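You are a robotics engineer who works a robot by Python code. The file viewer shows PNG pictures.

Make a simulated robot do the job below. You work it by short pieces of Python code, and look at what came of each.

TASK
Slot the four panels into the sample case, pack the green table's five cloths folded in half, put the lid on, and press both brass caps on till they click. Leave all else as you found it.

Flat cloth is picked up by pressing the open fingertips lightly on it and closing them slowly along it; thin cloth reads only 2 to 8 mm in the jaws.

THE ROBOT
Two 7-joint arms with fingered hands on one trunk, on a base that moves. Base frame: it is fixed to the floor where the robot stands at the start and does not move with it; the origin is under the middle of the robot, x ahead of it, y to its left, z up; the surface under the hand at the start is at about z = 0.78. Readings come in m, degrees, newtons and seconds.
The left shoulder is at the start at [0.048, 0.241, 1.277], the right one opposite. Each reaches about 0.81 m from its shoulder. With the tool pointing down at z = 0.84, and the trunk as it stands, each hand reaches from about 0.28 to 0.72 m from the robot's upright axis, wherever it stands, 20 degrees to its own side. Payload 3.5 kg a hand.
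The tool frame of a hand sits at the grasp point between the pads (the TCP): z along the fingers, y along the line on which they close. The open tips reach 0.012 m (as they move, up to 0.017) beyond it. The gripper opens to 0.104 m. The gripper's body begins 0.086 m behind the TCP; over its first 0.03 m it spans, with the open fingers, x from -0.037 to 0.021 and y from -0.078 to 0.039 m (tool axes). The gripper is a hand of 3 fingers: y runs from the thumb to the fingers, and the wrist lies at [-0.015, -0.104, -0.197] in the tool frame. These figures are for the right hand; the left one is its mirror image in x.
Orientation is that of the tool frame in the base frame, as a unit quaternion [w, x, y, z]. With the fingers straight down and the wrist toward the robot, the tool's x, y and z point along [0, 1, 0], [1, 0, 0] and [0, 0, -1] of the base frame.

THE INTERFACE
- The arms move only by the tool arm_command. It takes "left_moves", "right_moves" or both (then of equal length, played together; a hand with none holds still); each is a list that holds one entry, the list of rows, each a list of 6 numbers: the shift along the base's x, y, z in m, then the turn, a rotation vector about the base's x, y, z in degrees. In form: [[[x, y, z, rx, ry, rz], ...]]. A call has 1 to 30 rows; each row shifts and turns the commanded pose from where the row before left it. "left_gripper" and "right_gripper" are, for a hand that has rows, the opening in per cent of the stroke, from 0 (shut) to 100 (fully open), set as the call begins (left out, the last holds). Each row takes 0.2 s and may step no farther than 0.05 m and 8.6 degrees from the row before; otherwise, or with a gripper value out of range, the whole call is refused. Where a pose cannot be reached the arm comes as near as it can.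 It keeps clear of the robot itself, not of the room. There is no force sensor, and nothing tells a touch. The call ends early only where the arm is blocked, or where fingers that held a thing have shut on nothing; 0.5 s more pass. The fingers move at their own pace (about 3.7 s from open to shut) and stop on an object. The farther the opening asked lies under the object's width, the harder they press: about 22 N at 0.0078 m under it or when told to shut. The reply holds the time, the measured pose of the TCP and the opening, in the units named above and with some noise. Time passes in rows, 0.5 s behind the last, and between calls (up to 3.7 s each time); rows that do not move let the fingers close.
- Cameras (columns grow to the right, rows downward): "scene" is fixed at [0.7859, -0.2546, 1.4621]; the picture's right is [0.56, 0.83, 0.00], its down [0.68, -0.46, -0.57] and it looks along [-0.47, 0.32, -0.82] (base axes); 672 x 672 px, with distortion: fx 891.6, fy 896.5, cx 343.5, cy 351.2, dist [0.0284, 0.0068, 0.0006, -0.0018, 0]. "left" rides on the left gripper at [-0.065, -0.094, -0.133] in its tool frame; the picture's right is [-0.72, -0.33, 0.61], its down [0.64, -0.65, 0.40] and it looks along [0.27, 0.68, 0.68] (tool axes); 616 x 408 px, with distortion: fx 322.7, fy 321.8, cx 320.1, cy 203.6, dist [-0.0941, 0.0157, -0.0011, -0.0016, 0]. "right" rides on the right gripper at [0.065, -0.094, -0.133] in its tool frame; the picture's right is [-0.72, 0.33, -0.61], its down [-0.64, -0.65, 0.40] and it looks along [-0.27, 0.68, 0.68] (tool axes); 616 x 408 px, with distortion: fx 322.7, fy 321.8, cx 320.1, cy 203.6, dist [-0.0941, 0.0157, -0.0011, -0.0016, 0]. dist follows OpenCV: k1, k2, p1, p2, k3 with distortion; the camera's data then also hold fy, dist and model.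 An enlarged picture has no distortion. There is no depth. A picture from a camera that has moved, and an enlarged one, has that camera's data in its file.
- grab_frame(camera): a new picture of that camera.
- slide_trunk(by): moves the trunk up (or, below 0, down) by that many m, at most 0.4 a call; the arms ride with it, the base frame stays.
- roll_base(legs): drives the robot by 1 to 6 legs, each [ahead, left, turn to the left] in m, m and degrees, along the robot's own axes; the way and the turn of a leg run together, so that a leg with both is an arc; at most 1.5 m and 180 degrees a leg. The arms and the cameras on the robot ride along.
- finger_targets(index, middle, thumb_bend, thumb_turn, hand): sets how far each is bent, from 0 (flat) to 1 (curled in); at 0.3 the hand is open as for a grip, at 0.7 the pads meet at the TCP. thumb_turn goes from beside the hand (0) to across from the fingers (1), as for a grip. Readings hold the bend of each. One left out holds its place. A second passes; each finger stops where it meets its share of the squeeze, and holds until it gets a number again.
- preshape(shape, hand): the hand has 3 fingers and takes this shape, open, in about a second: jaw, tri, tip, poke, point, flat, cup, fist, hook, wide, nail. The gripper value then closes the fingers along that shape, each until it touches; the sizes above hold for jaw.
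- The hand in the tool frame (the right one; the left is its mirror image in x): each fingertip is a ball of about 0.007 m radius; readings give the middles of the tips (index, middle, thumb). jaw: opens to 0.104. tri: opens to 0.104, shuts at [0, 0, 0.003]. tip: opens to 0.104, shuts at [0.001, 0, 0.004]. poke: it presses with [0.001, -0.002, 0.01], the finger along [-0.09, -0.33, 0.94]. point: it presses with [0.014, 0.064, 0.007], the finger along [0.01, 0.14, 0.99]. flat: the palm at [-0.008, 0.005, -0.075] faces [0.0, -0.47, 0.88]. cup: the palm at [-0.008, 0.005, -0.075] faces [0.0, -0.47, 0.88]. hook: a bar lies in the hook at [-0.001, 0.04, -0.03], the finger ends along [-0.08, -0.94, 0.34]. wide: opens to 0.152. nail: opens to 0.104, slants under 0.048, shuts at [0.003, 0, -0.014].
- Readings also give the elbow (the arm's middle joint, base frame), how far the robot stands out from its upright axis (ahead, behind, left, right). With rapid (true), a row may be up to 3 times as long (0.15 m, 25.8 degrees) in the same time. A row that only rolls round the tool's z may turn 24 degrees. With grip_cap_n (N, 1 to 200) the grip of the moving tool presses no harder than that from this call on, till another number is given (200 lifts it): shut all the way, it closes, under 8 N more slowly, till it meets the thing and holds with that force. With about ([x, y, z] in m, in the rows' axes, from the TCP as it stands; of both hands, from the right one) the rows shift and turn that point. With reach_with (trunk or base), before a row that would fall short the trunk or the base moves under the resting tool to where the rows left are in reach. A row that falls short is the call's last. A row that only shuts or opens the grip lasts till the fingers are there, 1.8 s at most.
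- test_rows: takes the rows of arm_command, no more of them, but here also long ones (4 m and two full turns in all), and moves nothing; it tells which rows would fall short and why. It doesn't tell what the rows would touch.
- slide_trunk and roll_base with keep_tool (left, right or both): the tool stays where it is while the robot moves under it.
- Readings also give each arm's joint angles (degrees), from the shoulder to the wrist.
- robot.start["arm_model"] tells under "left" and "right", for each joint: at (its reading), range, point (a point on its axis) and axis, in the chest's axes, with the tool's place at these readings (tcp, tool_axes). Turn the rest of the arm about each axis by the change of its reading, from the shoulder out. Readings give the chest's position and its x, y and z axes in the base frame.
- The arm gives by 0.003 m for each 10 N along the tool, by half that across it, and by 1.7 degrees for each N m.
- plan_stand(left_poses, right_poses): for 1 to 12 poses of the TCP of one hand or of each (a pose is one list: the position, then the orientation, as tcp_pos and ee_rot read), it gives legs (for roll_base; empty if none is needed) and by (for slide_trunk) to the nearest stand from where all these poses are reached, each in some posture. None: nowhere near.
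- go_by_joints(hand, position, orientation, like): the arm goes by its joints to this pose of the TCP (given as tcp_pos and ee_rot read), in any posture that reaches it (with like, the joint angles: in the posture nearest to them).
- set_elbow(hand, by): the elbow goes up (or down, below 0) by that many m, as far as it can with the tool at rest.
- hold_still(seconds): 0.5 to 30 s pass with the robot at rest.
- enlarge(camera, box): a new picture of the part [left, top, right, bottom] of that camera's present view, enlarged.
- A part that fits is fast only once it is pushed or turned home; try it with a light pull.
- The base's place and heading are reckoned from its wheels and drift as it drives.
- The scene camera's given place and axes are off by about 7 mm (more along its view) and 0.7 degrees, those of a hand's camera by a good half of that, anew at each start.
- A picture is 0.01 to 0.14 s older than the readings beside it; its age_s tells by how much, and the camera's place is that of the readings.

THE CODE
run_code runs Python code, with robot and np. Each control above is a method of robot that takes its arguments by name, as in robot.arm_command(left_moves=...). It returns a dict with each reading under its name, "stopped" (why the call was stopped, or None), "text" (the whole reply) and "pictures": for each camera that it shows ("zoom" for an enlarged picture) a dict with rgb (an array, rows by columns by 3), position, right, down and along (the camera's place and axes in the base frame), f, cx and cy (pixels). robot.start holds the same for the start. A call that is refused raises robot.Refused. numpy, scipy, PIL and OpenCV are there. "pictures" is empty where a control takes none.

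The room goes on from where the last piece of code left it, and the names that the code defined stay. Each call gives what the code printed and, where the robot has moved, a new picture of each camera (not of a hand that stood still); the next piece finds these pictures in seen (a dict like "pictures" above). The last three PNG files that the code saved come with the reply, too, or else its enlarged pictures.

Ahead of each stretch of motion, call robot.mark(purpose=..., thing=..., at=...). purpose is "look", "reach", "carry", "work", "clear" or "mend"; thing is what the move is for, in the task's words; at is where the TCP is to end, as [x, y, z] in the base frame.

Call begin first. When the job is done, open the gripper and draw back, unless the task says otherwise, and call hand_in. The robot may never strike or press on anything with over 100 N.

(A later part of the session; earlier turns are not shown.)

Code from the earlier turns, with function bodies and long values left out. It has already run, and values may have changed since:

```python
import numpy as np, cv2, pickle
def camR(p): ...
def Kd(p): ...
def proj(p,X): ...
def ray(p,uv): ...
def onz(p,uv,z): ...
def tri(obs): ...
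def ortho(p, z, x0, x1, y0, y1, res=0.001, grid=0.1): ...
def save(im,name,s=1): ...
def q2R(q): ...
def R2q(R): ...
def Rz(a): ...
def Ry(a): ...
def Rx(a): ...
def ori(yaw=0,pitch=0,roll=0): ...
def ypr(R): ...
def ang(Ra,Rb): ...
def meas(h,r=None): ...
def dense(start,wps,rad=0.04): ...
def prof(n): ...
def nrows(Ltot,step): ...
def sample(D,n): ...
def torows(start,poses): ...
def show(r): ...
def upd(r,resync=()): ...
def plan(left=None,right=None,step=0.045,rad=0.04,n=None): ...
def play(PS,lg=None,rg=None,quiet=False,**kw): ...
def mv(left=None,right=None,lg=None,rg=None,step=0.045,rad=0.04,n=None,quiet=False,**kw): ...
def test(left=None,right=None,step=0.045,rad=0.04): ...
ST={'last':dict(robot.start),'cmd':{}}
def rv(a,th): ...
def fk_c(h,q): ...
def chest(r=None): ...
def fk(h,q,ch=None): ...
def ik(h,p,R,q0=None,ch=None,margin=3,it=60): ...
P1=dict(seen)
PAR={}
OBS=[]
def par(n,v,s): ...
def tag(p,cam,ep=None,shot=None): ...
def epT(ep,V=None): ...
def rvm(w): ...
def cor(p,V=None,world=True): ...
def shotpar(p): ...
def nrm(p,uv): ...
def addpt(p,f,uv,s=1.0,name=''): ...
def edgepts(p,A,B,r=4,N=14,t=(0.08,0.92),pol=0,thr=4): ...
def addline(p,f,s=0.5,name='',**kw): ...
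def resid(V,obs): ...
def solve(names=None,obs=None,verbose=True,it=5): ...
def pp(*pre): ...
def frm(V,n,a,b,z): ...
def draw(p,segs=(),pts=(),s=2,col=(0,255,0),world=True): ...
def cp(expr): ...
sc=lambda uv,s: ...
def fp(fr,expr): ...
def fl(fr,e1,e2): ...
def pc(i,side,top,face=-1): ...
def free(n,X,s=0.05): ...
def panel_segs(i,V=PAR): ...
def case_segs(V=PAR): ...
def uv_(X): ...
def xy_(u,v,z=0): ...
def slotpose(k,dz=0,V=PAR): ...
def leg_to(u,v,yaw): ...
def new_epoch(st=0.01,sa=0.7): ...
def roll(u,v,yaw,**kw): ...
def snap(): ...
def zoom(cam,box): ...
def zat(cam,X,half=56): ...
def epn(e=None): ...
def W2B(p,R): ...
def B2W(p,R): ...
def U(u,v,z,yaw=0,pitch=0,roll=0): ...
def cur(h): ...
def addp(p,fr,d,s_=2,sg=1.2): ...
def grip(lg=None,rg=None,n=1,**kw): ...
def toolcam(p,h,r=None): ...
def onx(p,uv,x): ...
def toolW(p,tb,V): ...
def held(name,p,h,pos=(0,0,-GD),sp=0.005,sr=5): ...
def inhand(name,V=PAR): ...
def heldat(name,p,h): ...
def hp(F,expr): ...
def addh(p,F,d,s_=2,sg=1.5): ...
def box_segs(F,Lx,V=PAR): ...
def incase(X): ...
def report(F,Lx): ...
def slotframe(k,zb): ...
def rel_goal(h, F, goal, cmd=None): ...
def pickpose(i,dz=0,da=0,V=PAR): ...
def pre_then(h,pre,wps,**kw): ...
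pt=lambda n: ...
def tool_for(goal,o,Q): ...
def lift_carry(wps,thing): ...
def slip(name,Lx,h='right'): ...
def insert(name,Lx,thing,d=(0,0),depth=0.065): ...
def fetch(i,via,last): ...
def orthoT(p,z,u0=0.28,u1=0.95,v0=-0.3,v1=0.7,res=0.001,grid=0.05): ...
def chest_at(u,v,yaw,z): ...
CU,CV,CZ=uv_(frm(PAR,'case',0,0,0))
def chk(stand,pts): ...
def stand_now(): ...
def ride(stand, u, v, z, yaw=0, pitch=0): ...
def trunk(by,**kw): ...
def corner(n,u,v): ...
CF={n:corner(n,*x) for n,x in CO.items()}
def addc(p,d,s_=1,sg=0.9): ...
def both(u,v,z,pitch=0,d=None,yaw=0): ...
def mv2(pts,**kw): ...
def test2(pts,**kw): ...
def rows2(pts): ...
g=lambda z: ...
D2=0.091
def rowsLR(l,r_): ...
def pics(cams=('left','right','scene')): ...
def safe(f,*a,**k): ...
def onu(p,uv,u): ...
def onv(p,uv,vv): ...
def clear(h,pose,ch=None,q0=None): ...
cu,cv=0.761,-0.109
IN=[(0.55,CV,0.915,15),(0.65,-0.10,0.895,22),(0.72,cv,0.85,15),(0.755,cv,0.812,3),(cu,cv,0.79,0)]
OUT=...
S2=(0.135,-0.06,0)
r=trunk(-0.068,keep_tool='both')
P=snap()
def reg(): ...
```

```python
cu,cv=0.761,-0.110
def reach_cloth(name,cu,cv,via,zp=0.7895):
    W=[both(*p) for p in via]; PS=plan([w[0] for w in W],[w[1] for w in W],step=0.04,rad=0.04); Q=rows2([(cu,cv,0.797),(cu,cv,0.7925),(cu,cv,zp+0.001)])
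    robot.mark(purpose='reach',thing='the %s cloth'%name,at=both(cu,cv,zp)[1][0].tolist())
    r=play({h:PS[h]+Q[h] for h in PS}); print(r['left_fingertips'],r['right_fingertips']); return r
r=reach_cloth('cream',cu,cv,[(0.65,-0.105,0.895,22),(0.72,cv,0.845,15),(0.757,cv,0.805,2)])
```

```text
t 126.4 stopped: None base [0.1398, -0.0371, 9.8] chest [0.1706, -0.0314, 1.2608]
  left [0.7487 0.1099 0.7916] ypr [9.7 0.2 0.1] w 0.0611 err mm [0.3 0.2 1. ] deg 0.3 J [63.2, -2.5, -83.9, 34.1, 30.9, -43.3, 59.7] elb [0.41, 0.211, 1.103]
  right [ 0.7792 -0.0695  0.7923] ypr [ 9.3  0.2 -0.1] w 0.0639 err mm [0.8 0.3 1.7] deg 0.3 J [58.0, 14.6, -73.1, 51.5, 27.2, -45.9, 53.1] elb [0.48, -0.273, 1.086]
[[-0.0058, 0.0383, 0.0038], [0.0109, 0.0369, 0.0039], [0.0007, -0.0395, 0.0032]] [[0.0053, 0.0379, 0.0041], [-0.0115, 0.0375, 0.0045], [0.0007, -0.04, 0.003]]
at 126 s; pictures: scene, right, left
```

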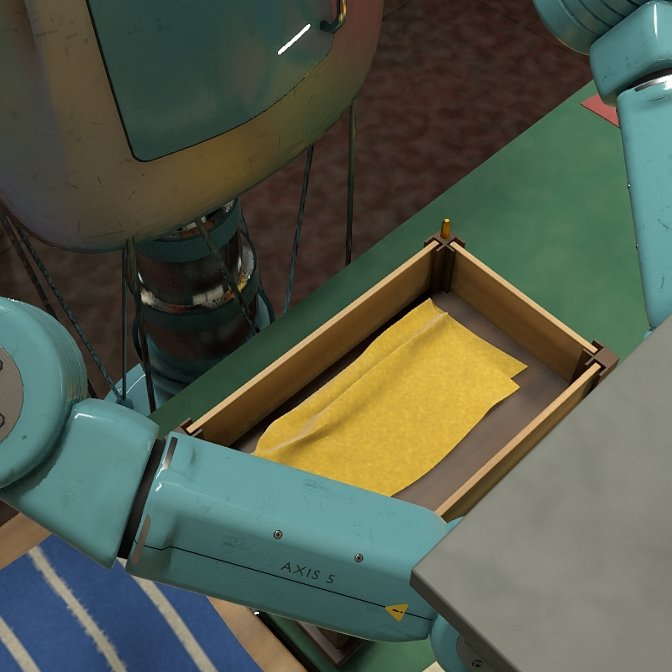

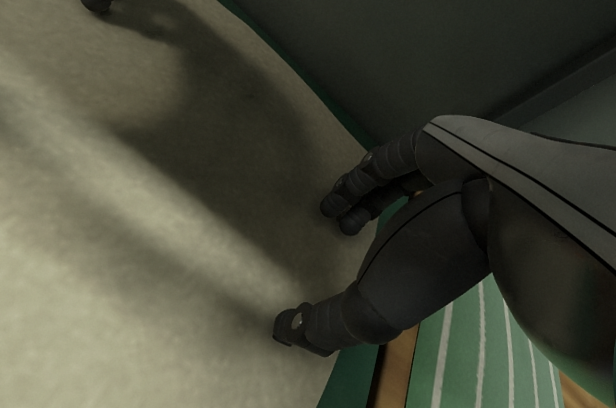

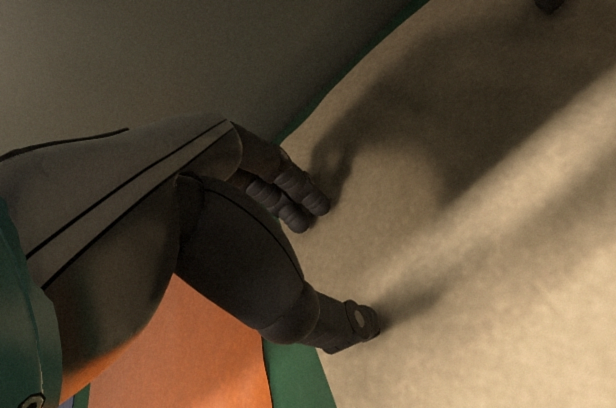

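```python
def pinch(name,ul,ur,cv,zl,zr,n=11,**kw):
    robot.mark(purpose='work',thing='the %s cloth'%name,at=U(ur,cv-D2,zr)[0].tolist())
    play(rowsLR([(ul,cv+D2,zl)],[(ur,cv-D2,zr)]),quiet=True)
    r=safe(play,rowsLR([(ul,cv+D2,zl)]*n,[(ur,cv-D2,zr)]*n),lg=0,rg=0,**kw)
    print(ST['last']['left_fingertips'],ST['last']['right_fingertips'])
def look_pinch(cu,cv):
    P=pics(); save(np.hstack([orthoT(P[c],PAR['zc'],cu-0.15,cu+0.15,cv-0.16,cv+0.16,0.0006) for c in ('left','right')]),'a.png')
    z1=zoom('right',[240,190,390,320]); z2=zoom('left',[270,185,420,330]); save(np.hstack([g(z2),g(z1)]),'b.png',1.1); return P
pinch('cream',cu,cu,cv,0.7891,0.7898); P=look_pinch(cu,cv)
```

```text
t 132.3 stopped: None base [0.1398, -0.0371, 9.8] chest [0.1702, -0.0313, 1.2607]
  left [0.7487 0.1101 0.7915] ypr [9.7 0.1 0.1] w 0.0028 err mm [0.3 0.4 2.3] deg 0.2 J [63.2, -2.6, -83.7, 33.7, 31.1, -43.1, 59.4] elb [0.411, 0.21, 1.103]
  right [ 0.7785 -0.0686  0.7914] ypr [ 9.3  0.2 -0. ] w 0.0012 err mm [0.1 1.2 1.5] deg 0.2 J [57.9, 14.4, -73.1, 51.2, 27.4, -45.7, 53.0] elb [0.4789, -0.272, 1.085]
[[-0.0069, 0.01, 0.0028], [0.0113, -0.0056, 0.001], [-0.0049, -0.0036, 0.0002]] [[0.0067, -0.0001, 0.0035], [-0.0116, 0.0057, 0.0013], [-0.0022, -0.0081, 0.001]]
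at 132 s; pictures: scene, right, left, a.png, b.png
```

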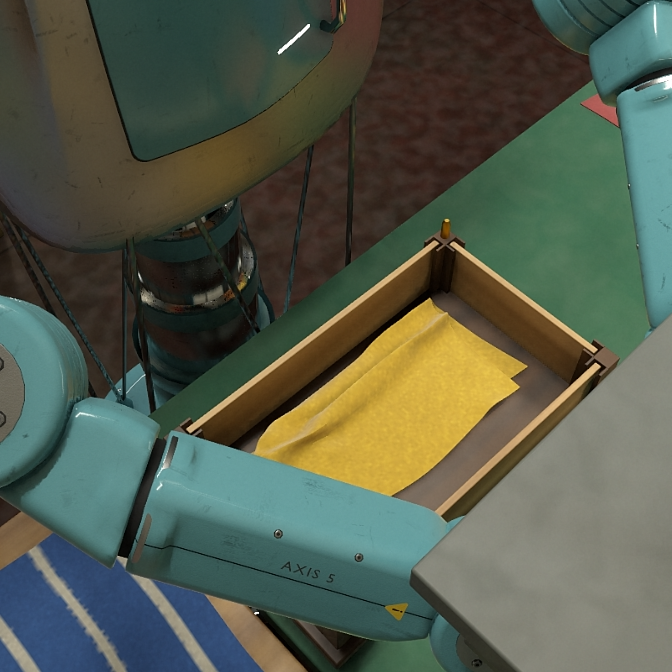

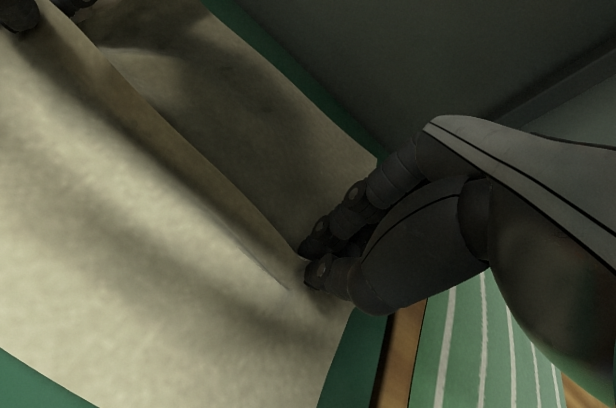

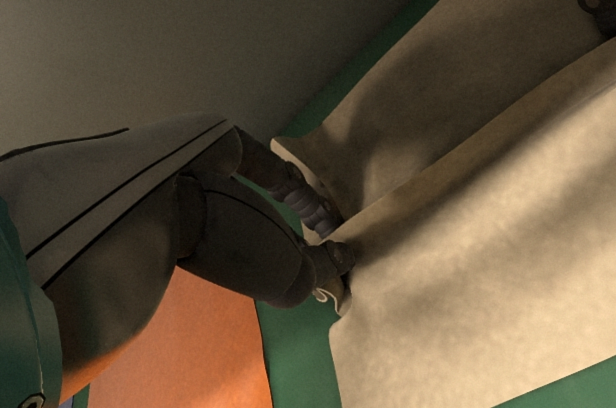

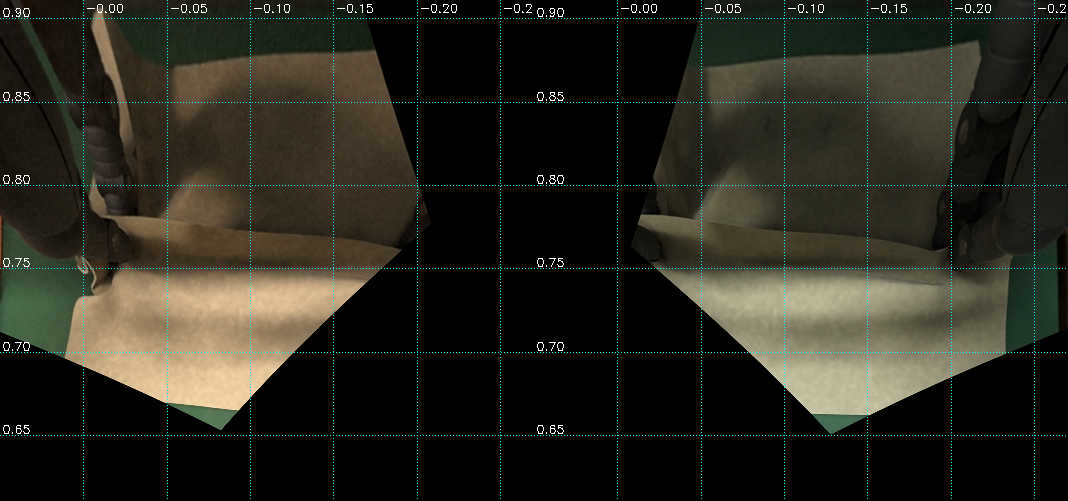

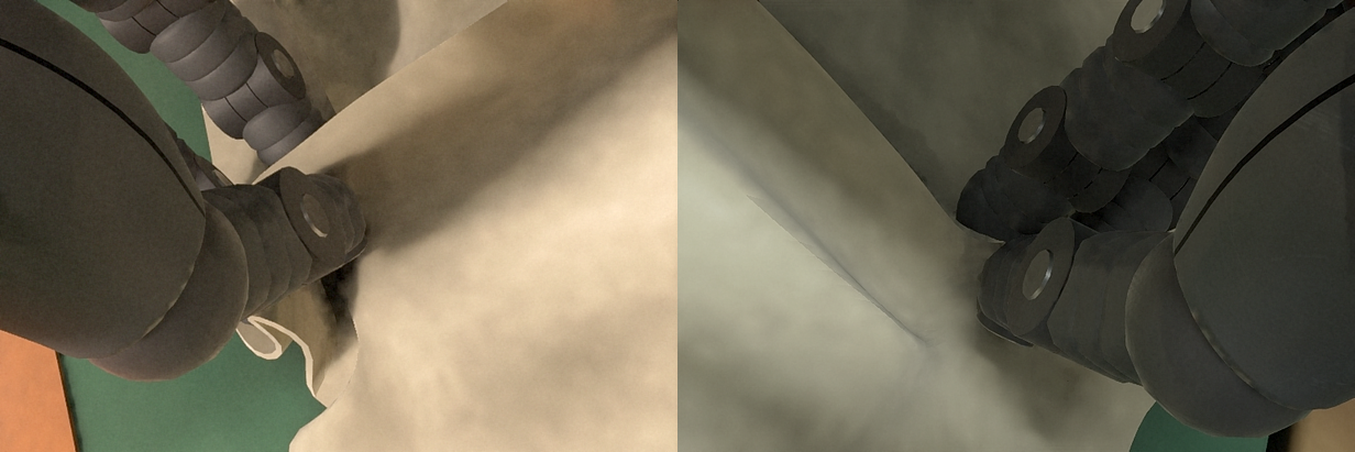

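```python
robot.mark(purpose='work',thing='the cream cloth',at=both(cu,cv,0.803)[1][0].tolist())
r=safe(play,rows2([(cu,cv,0.794),(cu,cv,0.799),(cu,cv,0.803,1)])); print(ST['last']['left_fingertips'],ST['last']['right_fingertips']); P=look_pinch(cu,cv)
```

```text
t 133.5 stopped: None base [0.1398, -0.0372, 9.8] chest [0.1713, -0.0312, 1.2606]
  left [0.7477 0.1097 0.8024] ypr [9.7 1.1 0.1] w 0.0022 err mm [-0.7  0.  -0.7] deg 0.2 J [63.4, 0.7, -83.9, 41.4, 28.4, -46.6, 62.9] elb [0.41, 0.228, 1.103]
  right [ 0.7784 -0.0692  0.8023] ypr [ 9.3  0.7 -0.1] w 0.0009 err mm [-0.   0.6 -0.8] deg 0.4 J [58.0, 16.2, -72.7, 55.4, 26.4, -48.0, 54.1] elb [0.48, -0.281, 1.087]
[[-0.0082, 0.0093, 0.0032], [0.0116, -0.0067, 0.0006], [-0.0049, -0.0036, 0.0002]] [[0.0067, -0.0001, 0.0035], [-0.0116, 0.0057, 0.0013], [-0.0029, -0.0068, 0.0013]]
at 134 s; pictures: scene, right, left, a.png, b.png
```

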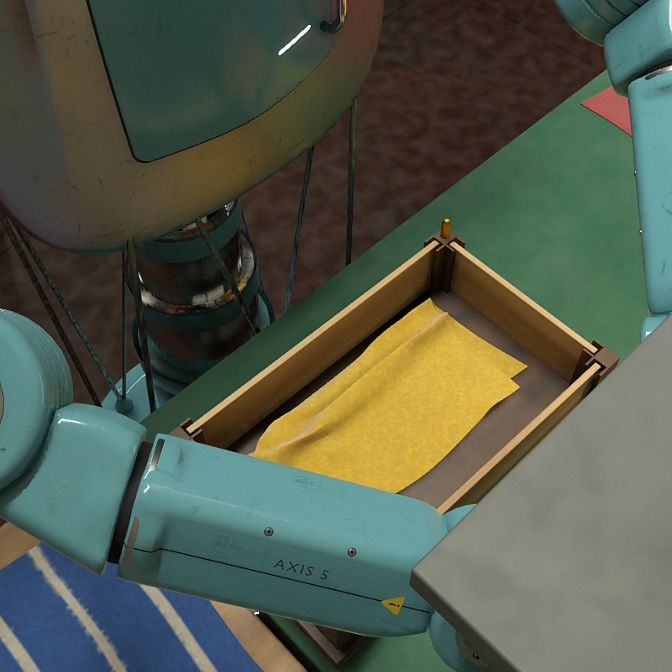

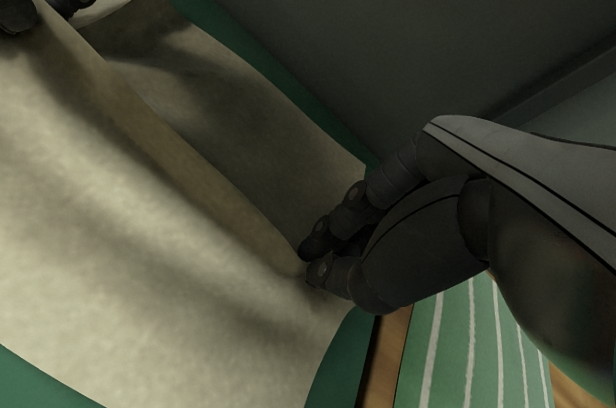

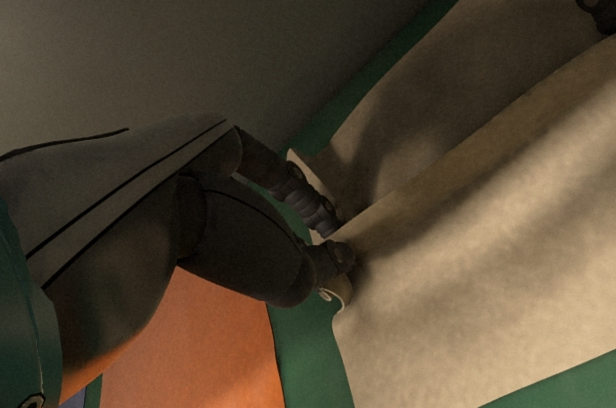

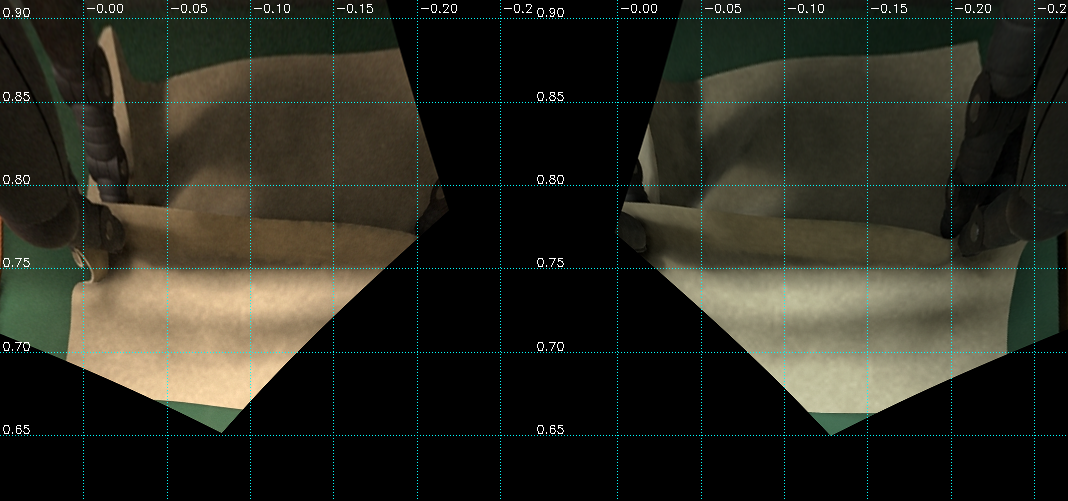

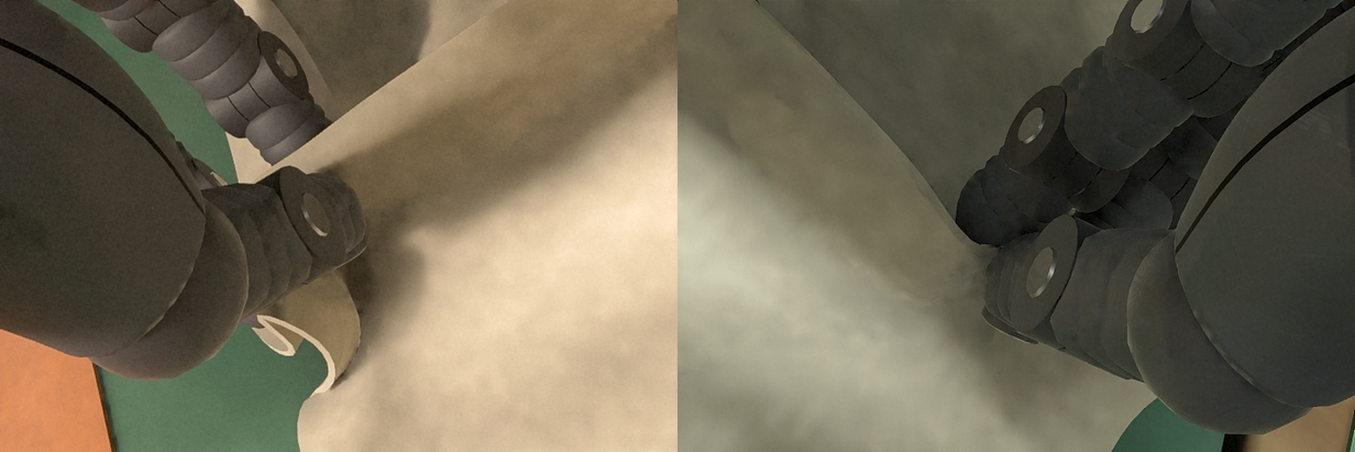

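```python
r=safe(play,rows2([(0.758,cv,0.811,3),(0.752,cv,0.822,7),(0.746,cv,0.834,11)])); print(ST['last']['left_fingertips'],ST['last']['right_fingertips']); P=look_pinch(cu,cv)
```

```text
t 134.6 stopped: None base [0.1398, -0.0371, 9.8] chest [0.1714, -0.0312, 1.2607]
  left [0.7336 0.1077 0.8336] ypr [ 9.6 11.1  0. ] w 0.0022 err mm [ 0.   0.5 -0.5] deg 0.2 J [61.5, 10.4, -85.5, 64.9, 11.1, -55.6, 79.1] elb [0.395, 0.278, 1.094]
  right [ 0.7634 -0.0713  0.8331] ypr [ 9.3 10.8 -0.1] w 0.0006 err mm [-0.2  1.  -1. ] deg 0.3 J [53.2, 24.0, -71.7, 75.0, 9.5, -53.0, 67.5] elb [0.464, -0.325, 1.0741]
[[-0.0082, 0.0093, 0.0032], [0.0116, -0.0067, 0.0006], [-0.0049, -0.0036, 0.0002]] [[0.0067, -0.0001, 0.0035], [-0.0116, 0.0057, 0.0013], [-0.0029, -0.0068, 0.0013]]
at 135 s; pictures: scene, right, left, a.png, b.png
```

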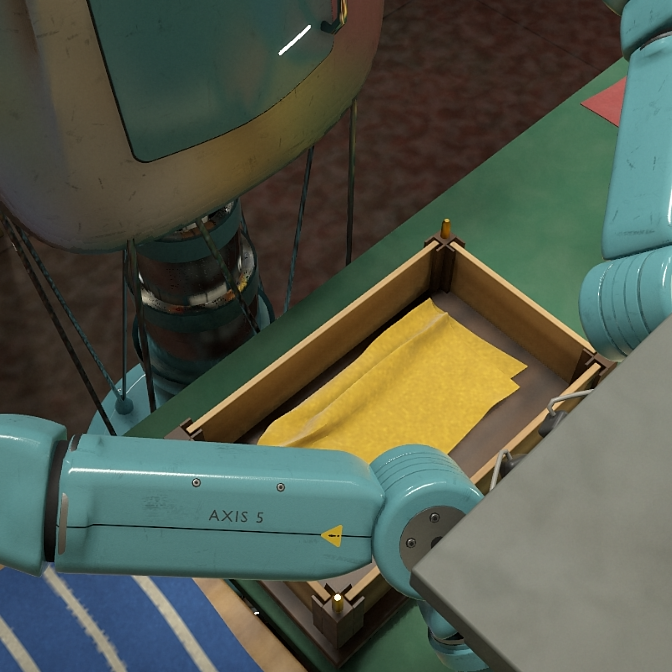

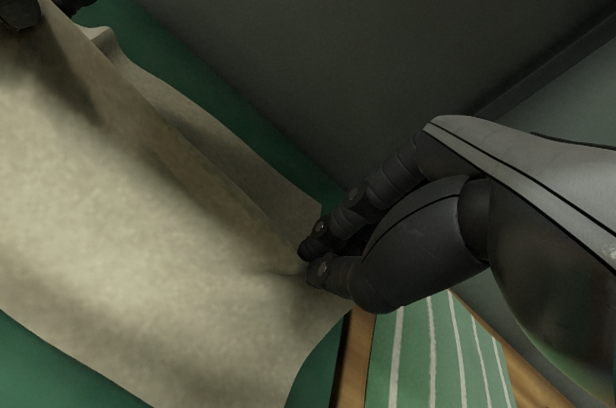

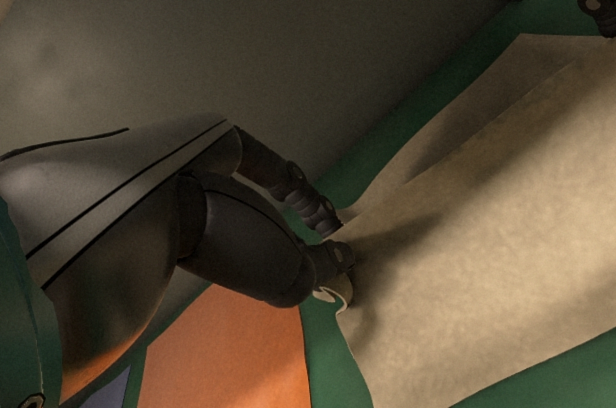

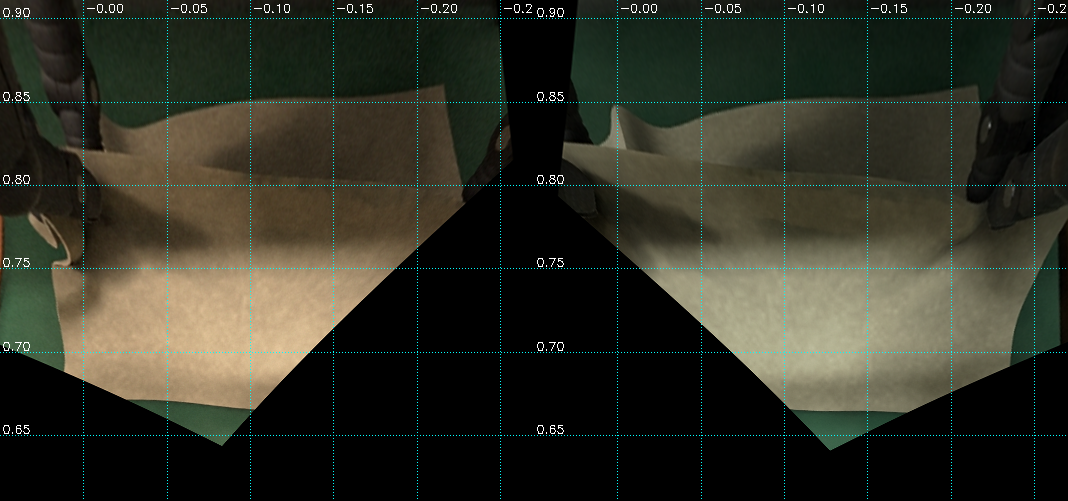

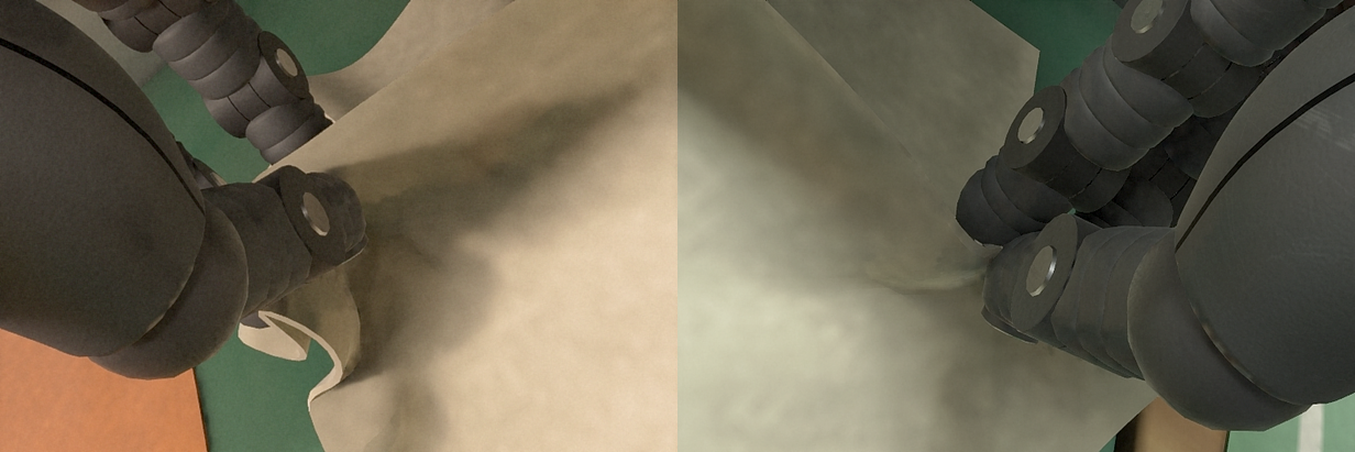

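```python
pts=[(0.72,cv+0.004,0.875,20),(0.685,CV-0.004,0.92,26),(0.635,CV,0.928,22)]
print([clear('right',both(*p)[1]) for p in pts])
robot.mark(purpose='carry',thing='the cream cloth',at=both(*pts[-1])[1][0].tolist())
r=safe(mv2,pts,step=0.024,rad=0.03); print(ST['last']['left_fingertips'],ST['last']['right_fingertips'])
```

```text
['42shelf7', '28shelf4', '28shelf4']
t 136.9 stopped: None base [0.1398, -0.0371, 9.8] chest [0.1713, -0.0314, 1.2608]
  left [0.6212 0.1044 0.927 ] ypr [ 9.7 21.9  0. ] w 0.0019 err mm [-0.2 -0.4 -1.1] deg 0.2 J [59.1, 26.3, -88.1, 111.8, -4.0, -85.4, 88.6] elb [0.359, 0.354, 1.093]
  right [ 0.6511 -0.0747  0.9265] ypr [ 9.4 21.8 -0.1] w 0.0006 err mm [-0.4  0.  -1.6] deg 0.2 J [44.8, 36.5, -71.5, 117.9, -7.7, -78.2, 76.7] elb [0.4279, -0.391, 1.066]
[[-0.0049, 0.0101, 0.0027], [0.0116, -0.0067, 0.0006], [-0.0043, -0.0039, -0.001]] [[0.0067, -0.0001, 0.0035], [-0.0116, 0.0057, 0.0013], [-0.0029, -0.0068, 0.0013]]
at 137 s; pictures: scene, right, left
```

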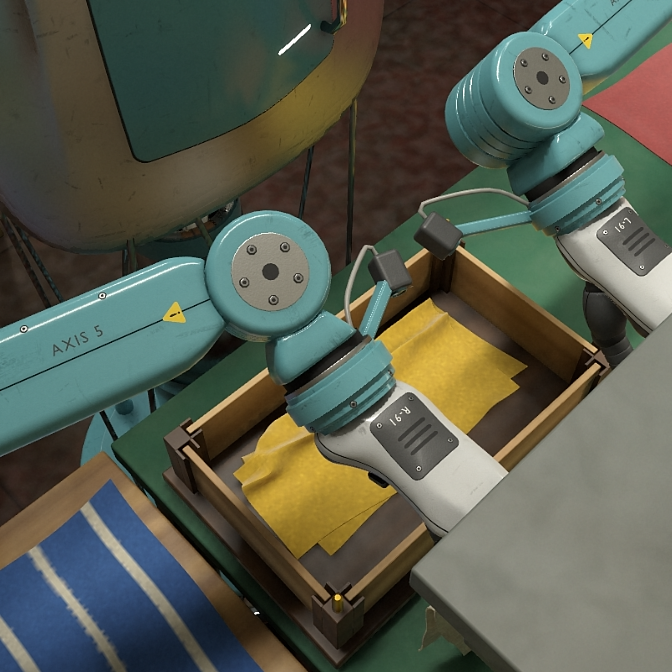

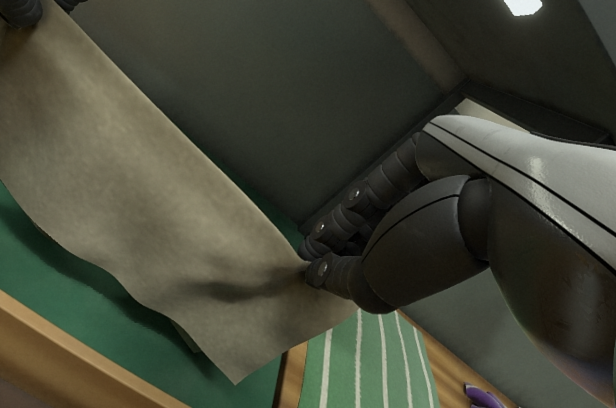

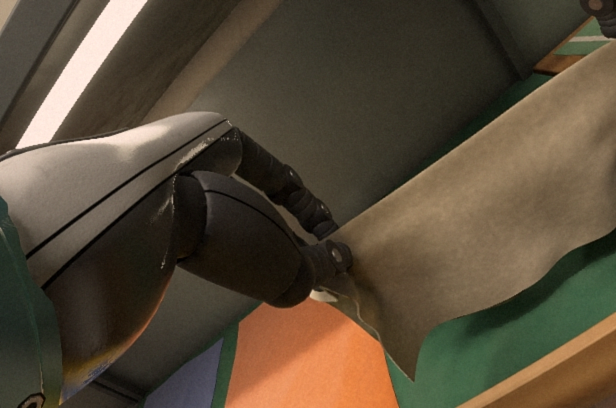

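```python
P=snap(); Pl,Pr,Ps=[cor(P[c]) for c in ('left','right','scene')]
z=zoom('scene',[390,575,502,672]); save(g(z),'a.png',1)
for uu in (0.605,0.62,0.635,0.65,0.665):
    print(uu,onu(Pr,[(236,386),(200,355),(358,310)],uu).round(3).tolist(),onu(Pl,[(415,382)],uu).round(3).tolist())
print(onv(Ps,[(424,647),(429,607)],-0.24))
```

```text
0.605 [[0.605, -0.203, 0.84], [0.605, -0.172, 0.847], [0.605, -0.203, 0.936]] [[0.605, 0.012, 0.839]]
0.62 [[0.62, -0.214, 0.816], [0.62, -0.18, 0.825], [0.62, -0.215, 0.926]] [[0.62, 0.023, 0.815]]
0.635 [[0.635, -0.226, 0.793], [0.635, -0.187, 0.802], [0.635, -0.226, 0.916]] [[0.635, 0.033, 0.791]]
0.65 [[0.65, -0.237, 0.77], [0.65, -0.194, 0.78], [0.65, -0.238, 0.906]] [[0.65, 0.044, 0.767]]
0.665 [[0.665, -0.249, 0.746], [0.665, -0.201, 0.757], [0.665, -0.249, 0.896]] [[0.665, 0.055, 0.743]]
[[ 0.6418 -0.24    0.9309]
 [ 0.6389 -0.24    0.9938]]
at 139 s; pictures: a.png
```

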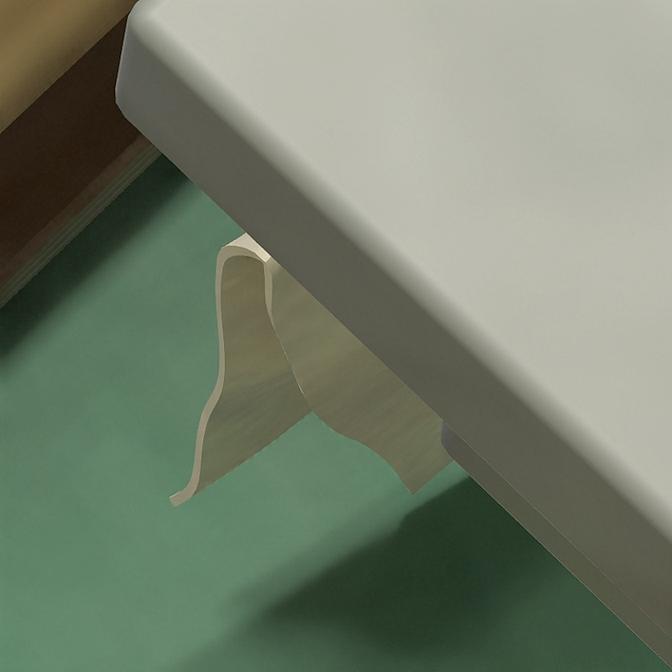

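```python
zc_=cor(z)
for a_,b_ in (((175,503),(236,386)),((413,494),(200,355))):
    X,e=tri([(zc_,a_),(Pr,b_)]); print(uv_(X),e)
z1=zoom('right',[120,280,300,400]); save(np.clip((z1['rgb']/255.)**0.6*255,0,255),'a.png',1.6)
z2=zoom('left',[280,230,616,408]); save(np.clip((z2['rgb']/255.)**0.6*255,0,255),'b.png',1.8)
```

```text
[ 0.6229 -0.2146  0.8136] [[-13.1, 0.3], [-0.7, -2.3]]
[ 0.6398 -0.188   0.7962] [[-9.3, 1.3], [-0.5, -1.5]]
at 139 s; pictures: a.png, b.png
```

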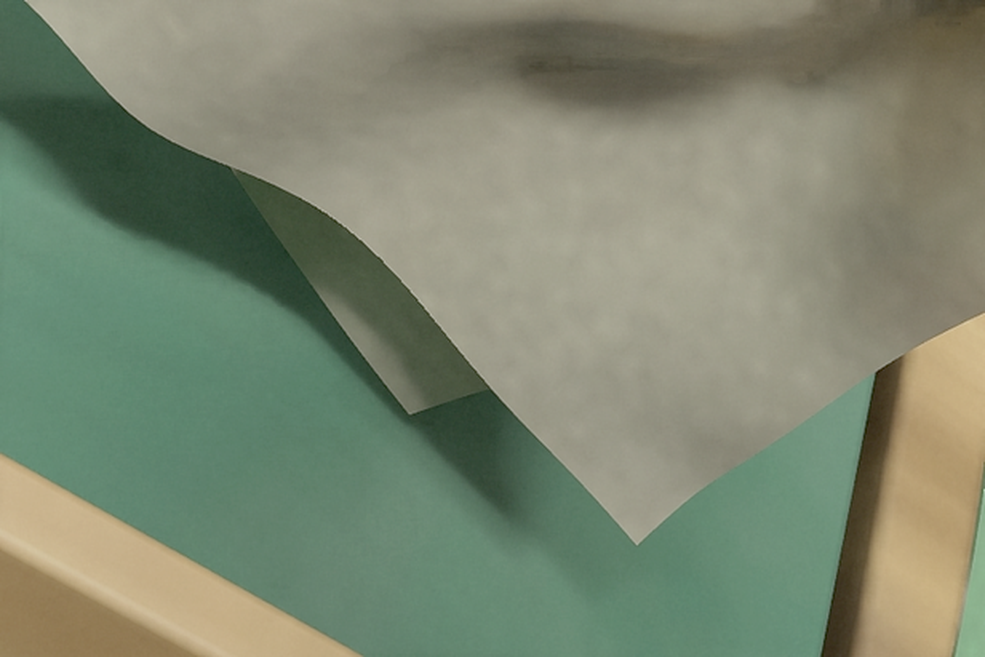

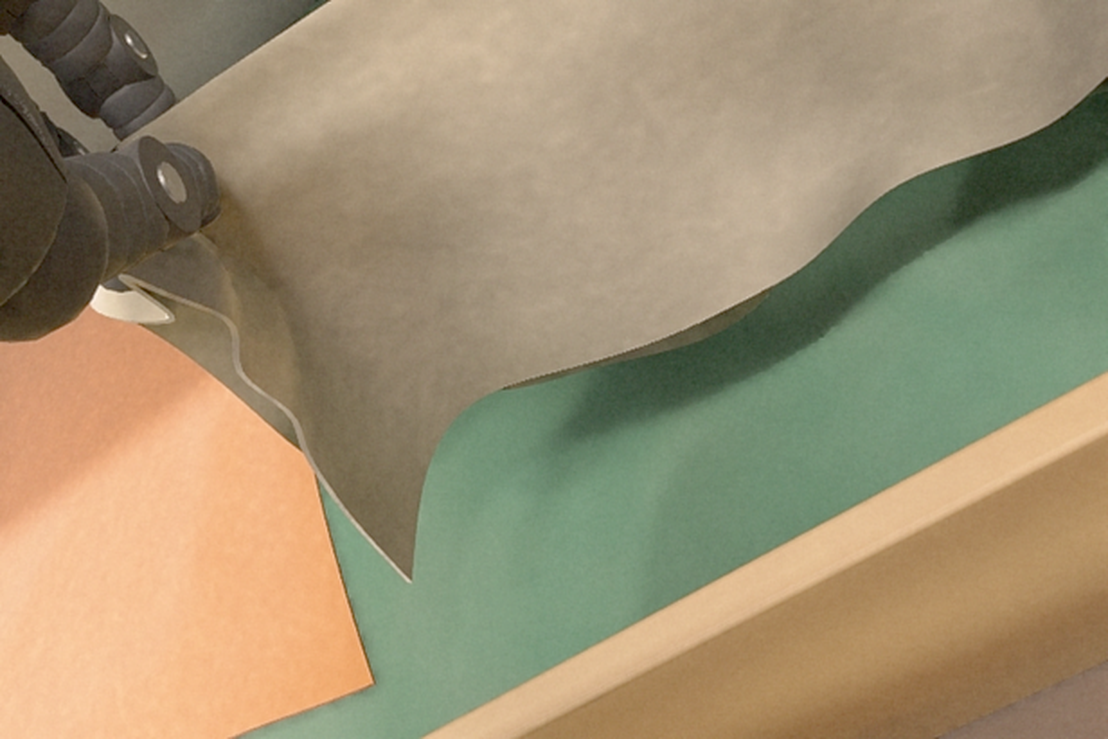

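```python
print([clear('right',both(0.60,CV,z,22)[1]) for z in (0.93,0.96,1.0)])
robot.mark(purpose='carry',thing='the cream cloth',at=both(0.52,CV,1.0)[1][0].tolist())
r=mv2([(0.598,CV,0.932,22)],step=0.02,quiet=True)
r=trunk(0.068)
S3=(0.055,-0.06,0); r=roll(*S3); print(cur('left'),cur('right'))
```

```text
['52shelf3', '33shelf3', '15shelf2']
t 140.9 stopped: None base [0.1398, -0.0371, 9.8] chest [0.1585, -0.0335, 1.329]
  left [0.585  0.0988 0.9988] ypr [ 9.6 21.8  0.1] w 0.0019 err mm [0. 0. 0.] deg 0.0 J [20.3, 14.2, -50.3, 116.5, -23.4, -79.6, 52.0] elb [0.234, 0.277, 1.049]
  right [ 0.6154 -0.0802  0.9981] ypr [ 9.6 21.9 -0. ] w 0.0006 err mm [0. 0. 0.] deg 0.0 J [13.0, 20.7, -39.3, 122.6, -18.0, -73.6, 46.1] elb [0.305, -0.344, 1.048]
leg [-0.082  0.004 -0.297]
t 142.6 stopped: None base [0.0579, -0.0414, 9.2] chest [0.0788, -0.0429, 1.329]
  left [0.5062 0.0867 0.9992] ypr [ 9.2 21.8  0.1] w 0.0019 err mm [0. 0. 0.] deg 0.0 J [20.4, 14.3, -50.4, 116.5, -23.5, -79.7, 52.2] elb [0.156, 0.267, 1.05]
  right [ 0.5354 -0.0925  0.9985] ypr [ 9.2 21.9  0. ] w 0.0006 err mm [0. 0. 0.] deg 0.0 J [13.1, 20.9, -39.4, 122.7, -18.1, -73.7, 46.2] elb [0.223, -0.3551, 1.048]
[]
base uv [ 0.05   -0.0507  0.    ] -0.6000000000000014 [0.5, 0.24, 0.36, 0.4]
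(array([ 0.5184, -0.0017,  0.9991]), array([-0.2726, 21.8475,  0.119 ])) (array([ 0.5176, -0.1833,  0.9984]), array([-0.2548, 21.9204,  0.0267]))
at 143 s; pictures: scene, right, left
```

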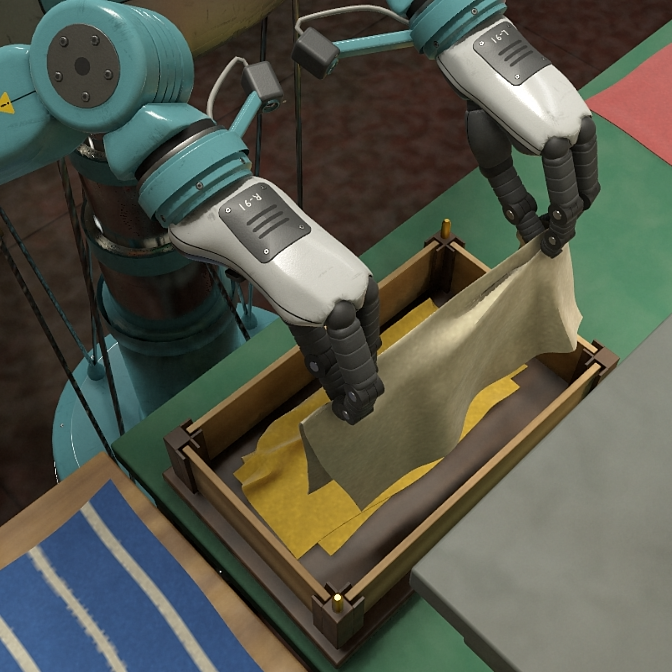

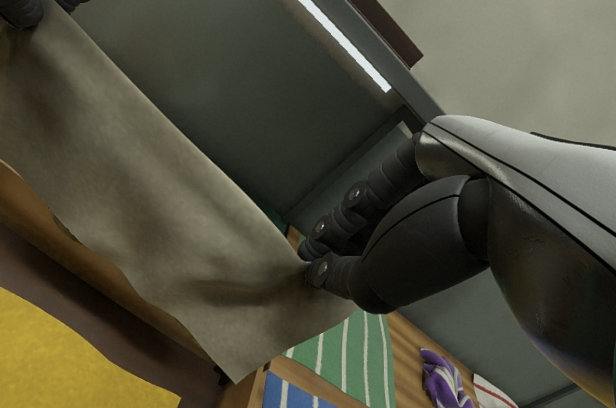

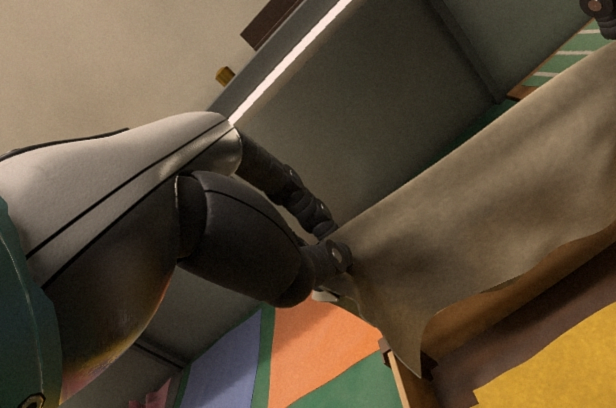

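```python
P=snap()
print({n:proj(cor(P['left']),CF[n](PAR)).round() for n in ('oFL','bFR','oNL','bNR','bFL')})
z=zoom('left',[190,280,330,408]); save(draw(z,[],[CF[n](PAR) for n in ('oFL','bFR','oNL','bNR','bFL')],1.5),'a.png')
A_=[(0.465,CV,0.955,12),(0.392,CV,0.938,2)]
B_=[(0.395,CV,0.925,0),(0.405,CV,0.911,0),(0.424,CV,0.895,0),(0.448,CV,0.879,0),(0.473,CV,0.862,1),(0.495,CV,0.844,2),(0.51,CV,0.829,3),(0.516,CV,0.82,3)]
test2(A_+B_); print([clear('right',both(*p)[1]) for p in A_+B_])
```

```text
{'oFL': array([274., 295.]), 'bFR': array([261., 308.]), 'oNL': array([265., 423.]), 'bNR': array([246., 437.]), 'bFL': array([192., 363.])}
9 rows: every row is in reach
left fingertips at the last pose, as now bent (base frame): [[0.514, 0.082, 0.818], [0.495, 0.095, 0.819], [0.5, 0.08, 0.82]]
right fingertips at the last pose, as now bent (base frame): [[0.533, -0.087, 0.818], [0.54, -0.104, 0.82], [0.527, -0.099, 0.819]]
['98rwall0', '66nearwall0', '53nearwall0', '40nearwall0', '33nearwall0', '42nearwall8', '43rwall0', '26farwall1', '9farwall2', '1farwall2']
at 144 s; pictures: scene, a.png
```

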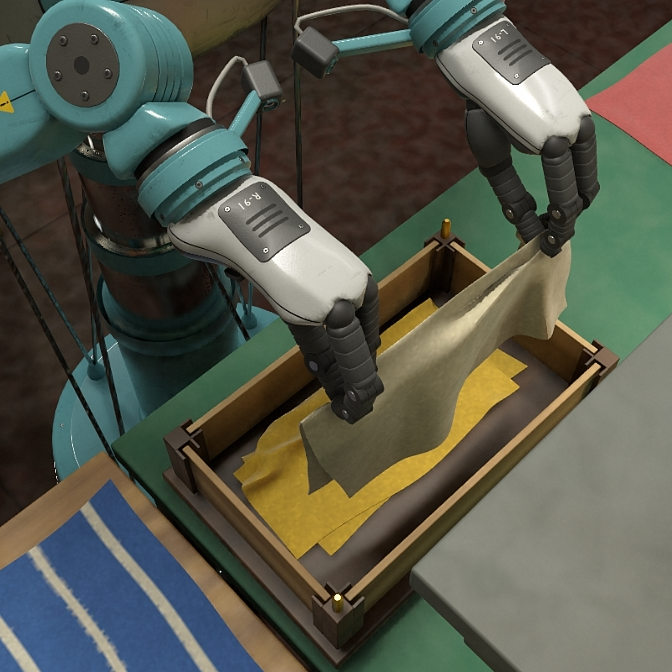

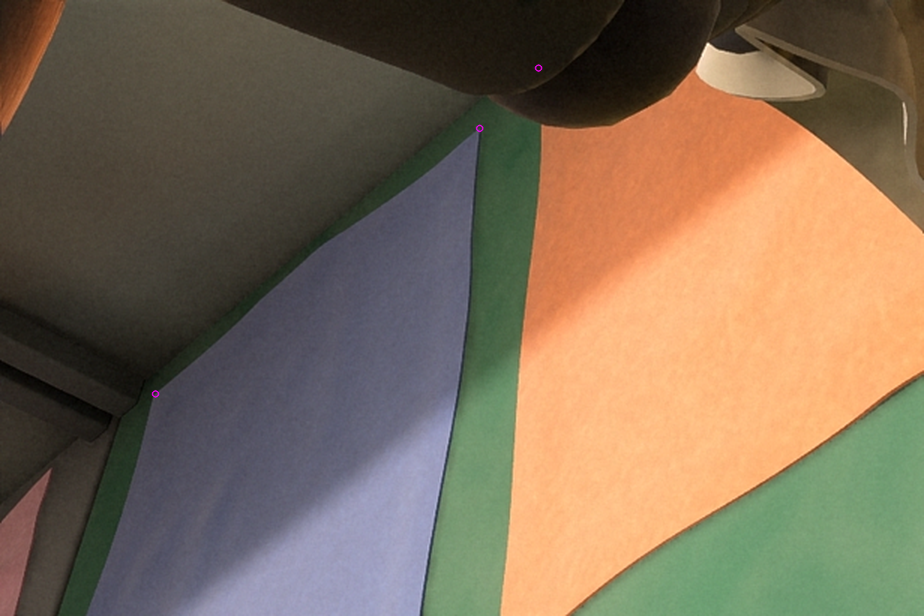

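```python
B_=[(0.392,CV,0.934,0),(0.395,CV,0.925,0),(0.405,CV,0.911,0),(0.424,CV,0.895,0),(0.448,CV,0.879,1),(0.472,CV,0.862,3),(0.492,CV,0.845,6),(0.506,CV,0.831,8),(0.513,CV,0.821,9)]
def lay(name,A_,B_,step=0.028,purpose='carry'):
    robot.mark(purpose=purpose,thing='the %s cloth'%name,at=both(*B_[-1])[1][0].tolist())
    W=[both(*p) for p in A_]; PS=plan([w[0] for w in W],[w[1] for w in W],step=step,rad=0.04); Q=rows2(B_)
    return safe(play,{h:PS[h]+Q[h] for h in PS})
def look_case(z=0.803,box=(200,290,560,610)):
    P=pics(); z3=zoom('scene',box); save(z3['rgb'],'a.png',1.6)
    save(np.hstack([orthoT(P[c],z,0.36,0.60,-0.27,0.08,0.0007) for c in ('left','right','scene')]),'b.png'); return P
r=lay('cream',A_,B_); P=look_case()
```

```text
t 147.9 stopped: None base [0.0576, -0.0415, 9.2] chest [0.0779, -0.0431, 1.3285]
  left [0.4998 0.084  0.8212] ypr [ 9.7  8.7 -0.2] w 0.0019 err mm [-1.3 -0.6  0.1] deg 0.4 J [17.1, 10.0, -50.1, 85.6, -21.0, -59.4, 59.8] elb [0.144, 0.242, 1.04]
  right [ 0.531  -0.0951  0.8214] ypr [9.4 9.1 0.1] w 0.0003 err mm [-0.2 -0.2  0.3] deg 0.2 J [10.6, 15.9, -39.5, 91.8, -16.5, -53.6, 50.4] elb [0.208, -0.331, 1.038]
at 148 s; pictures: scene, right, left, a.png, b.png
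```

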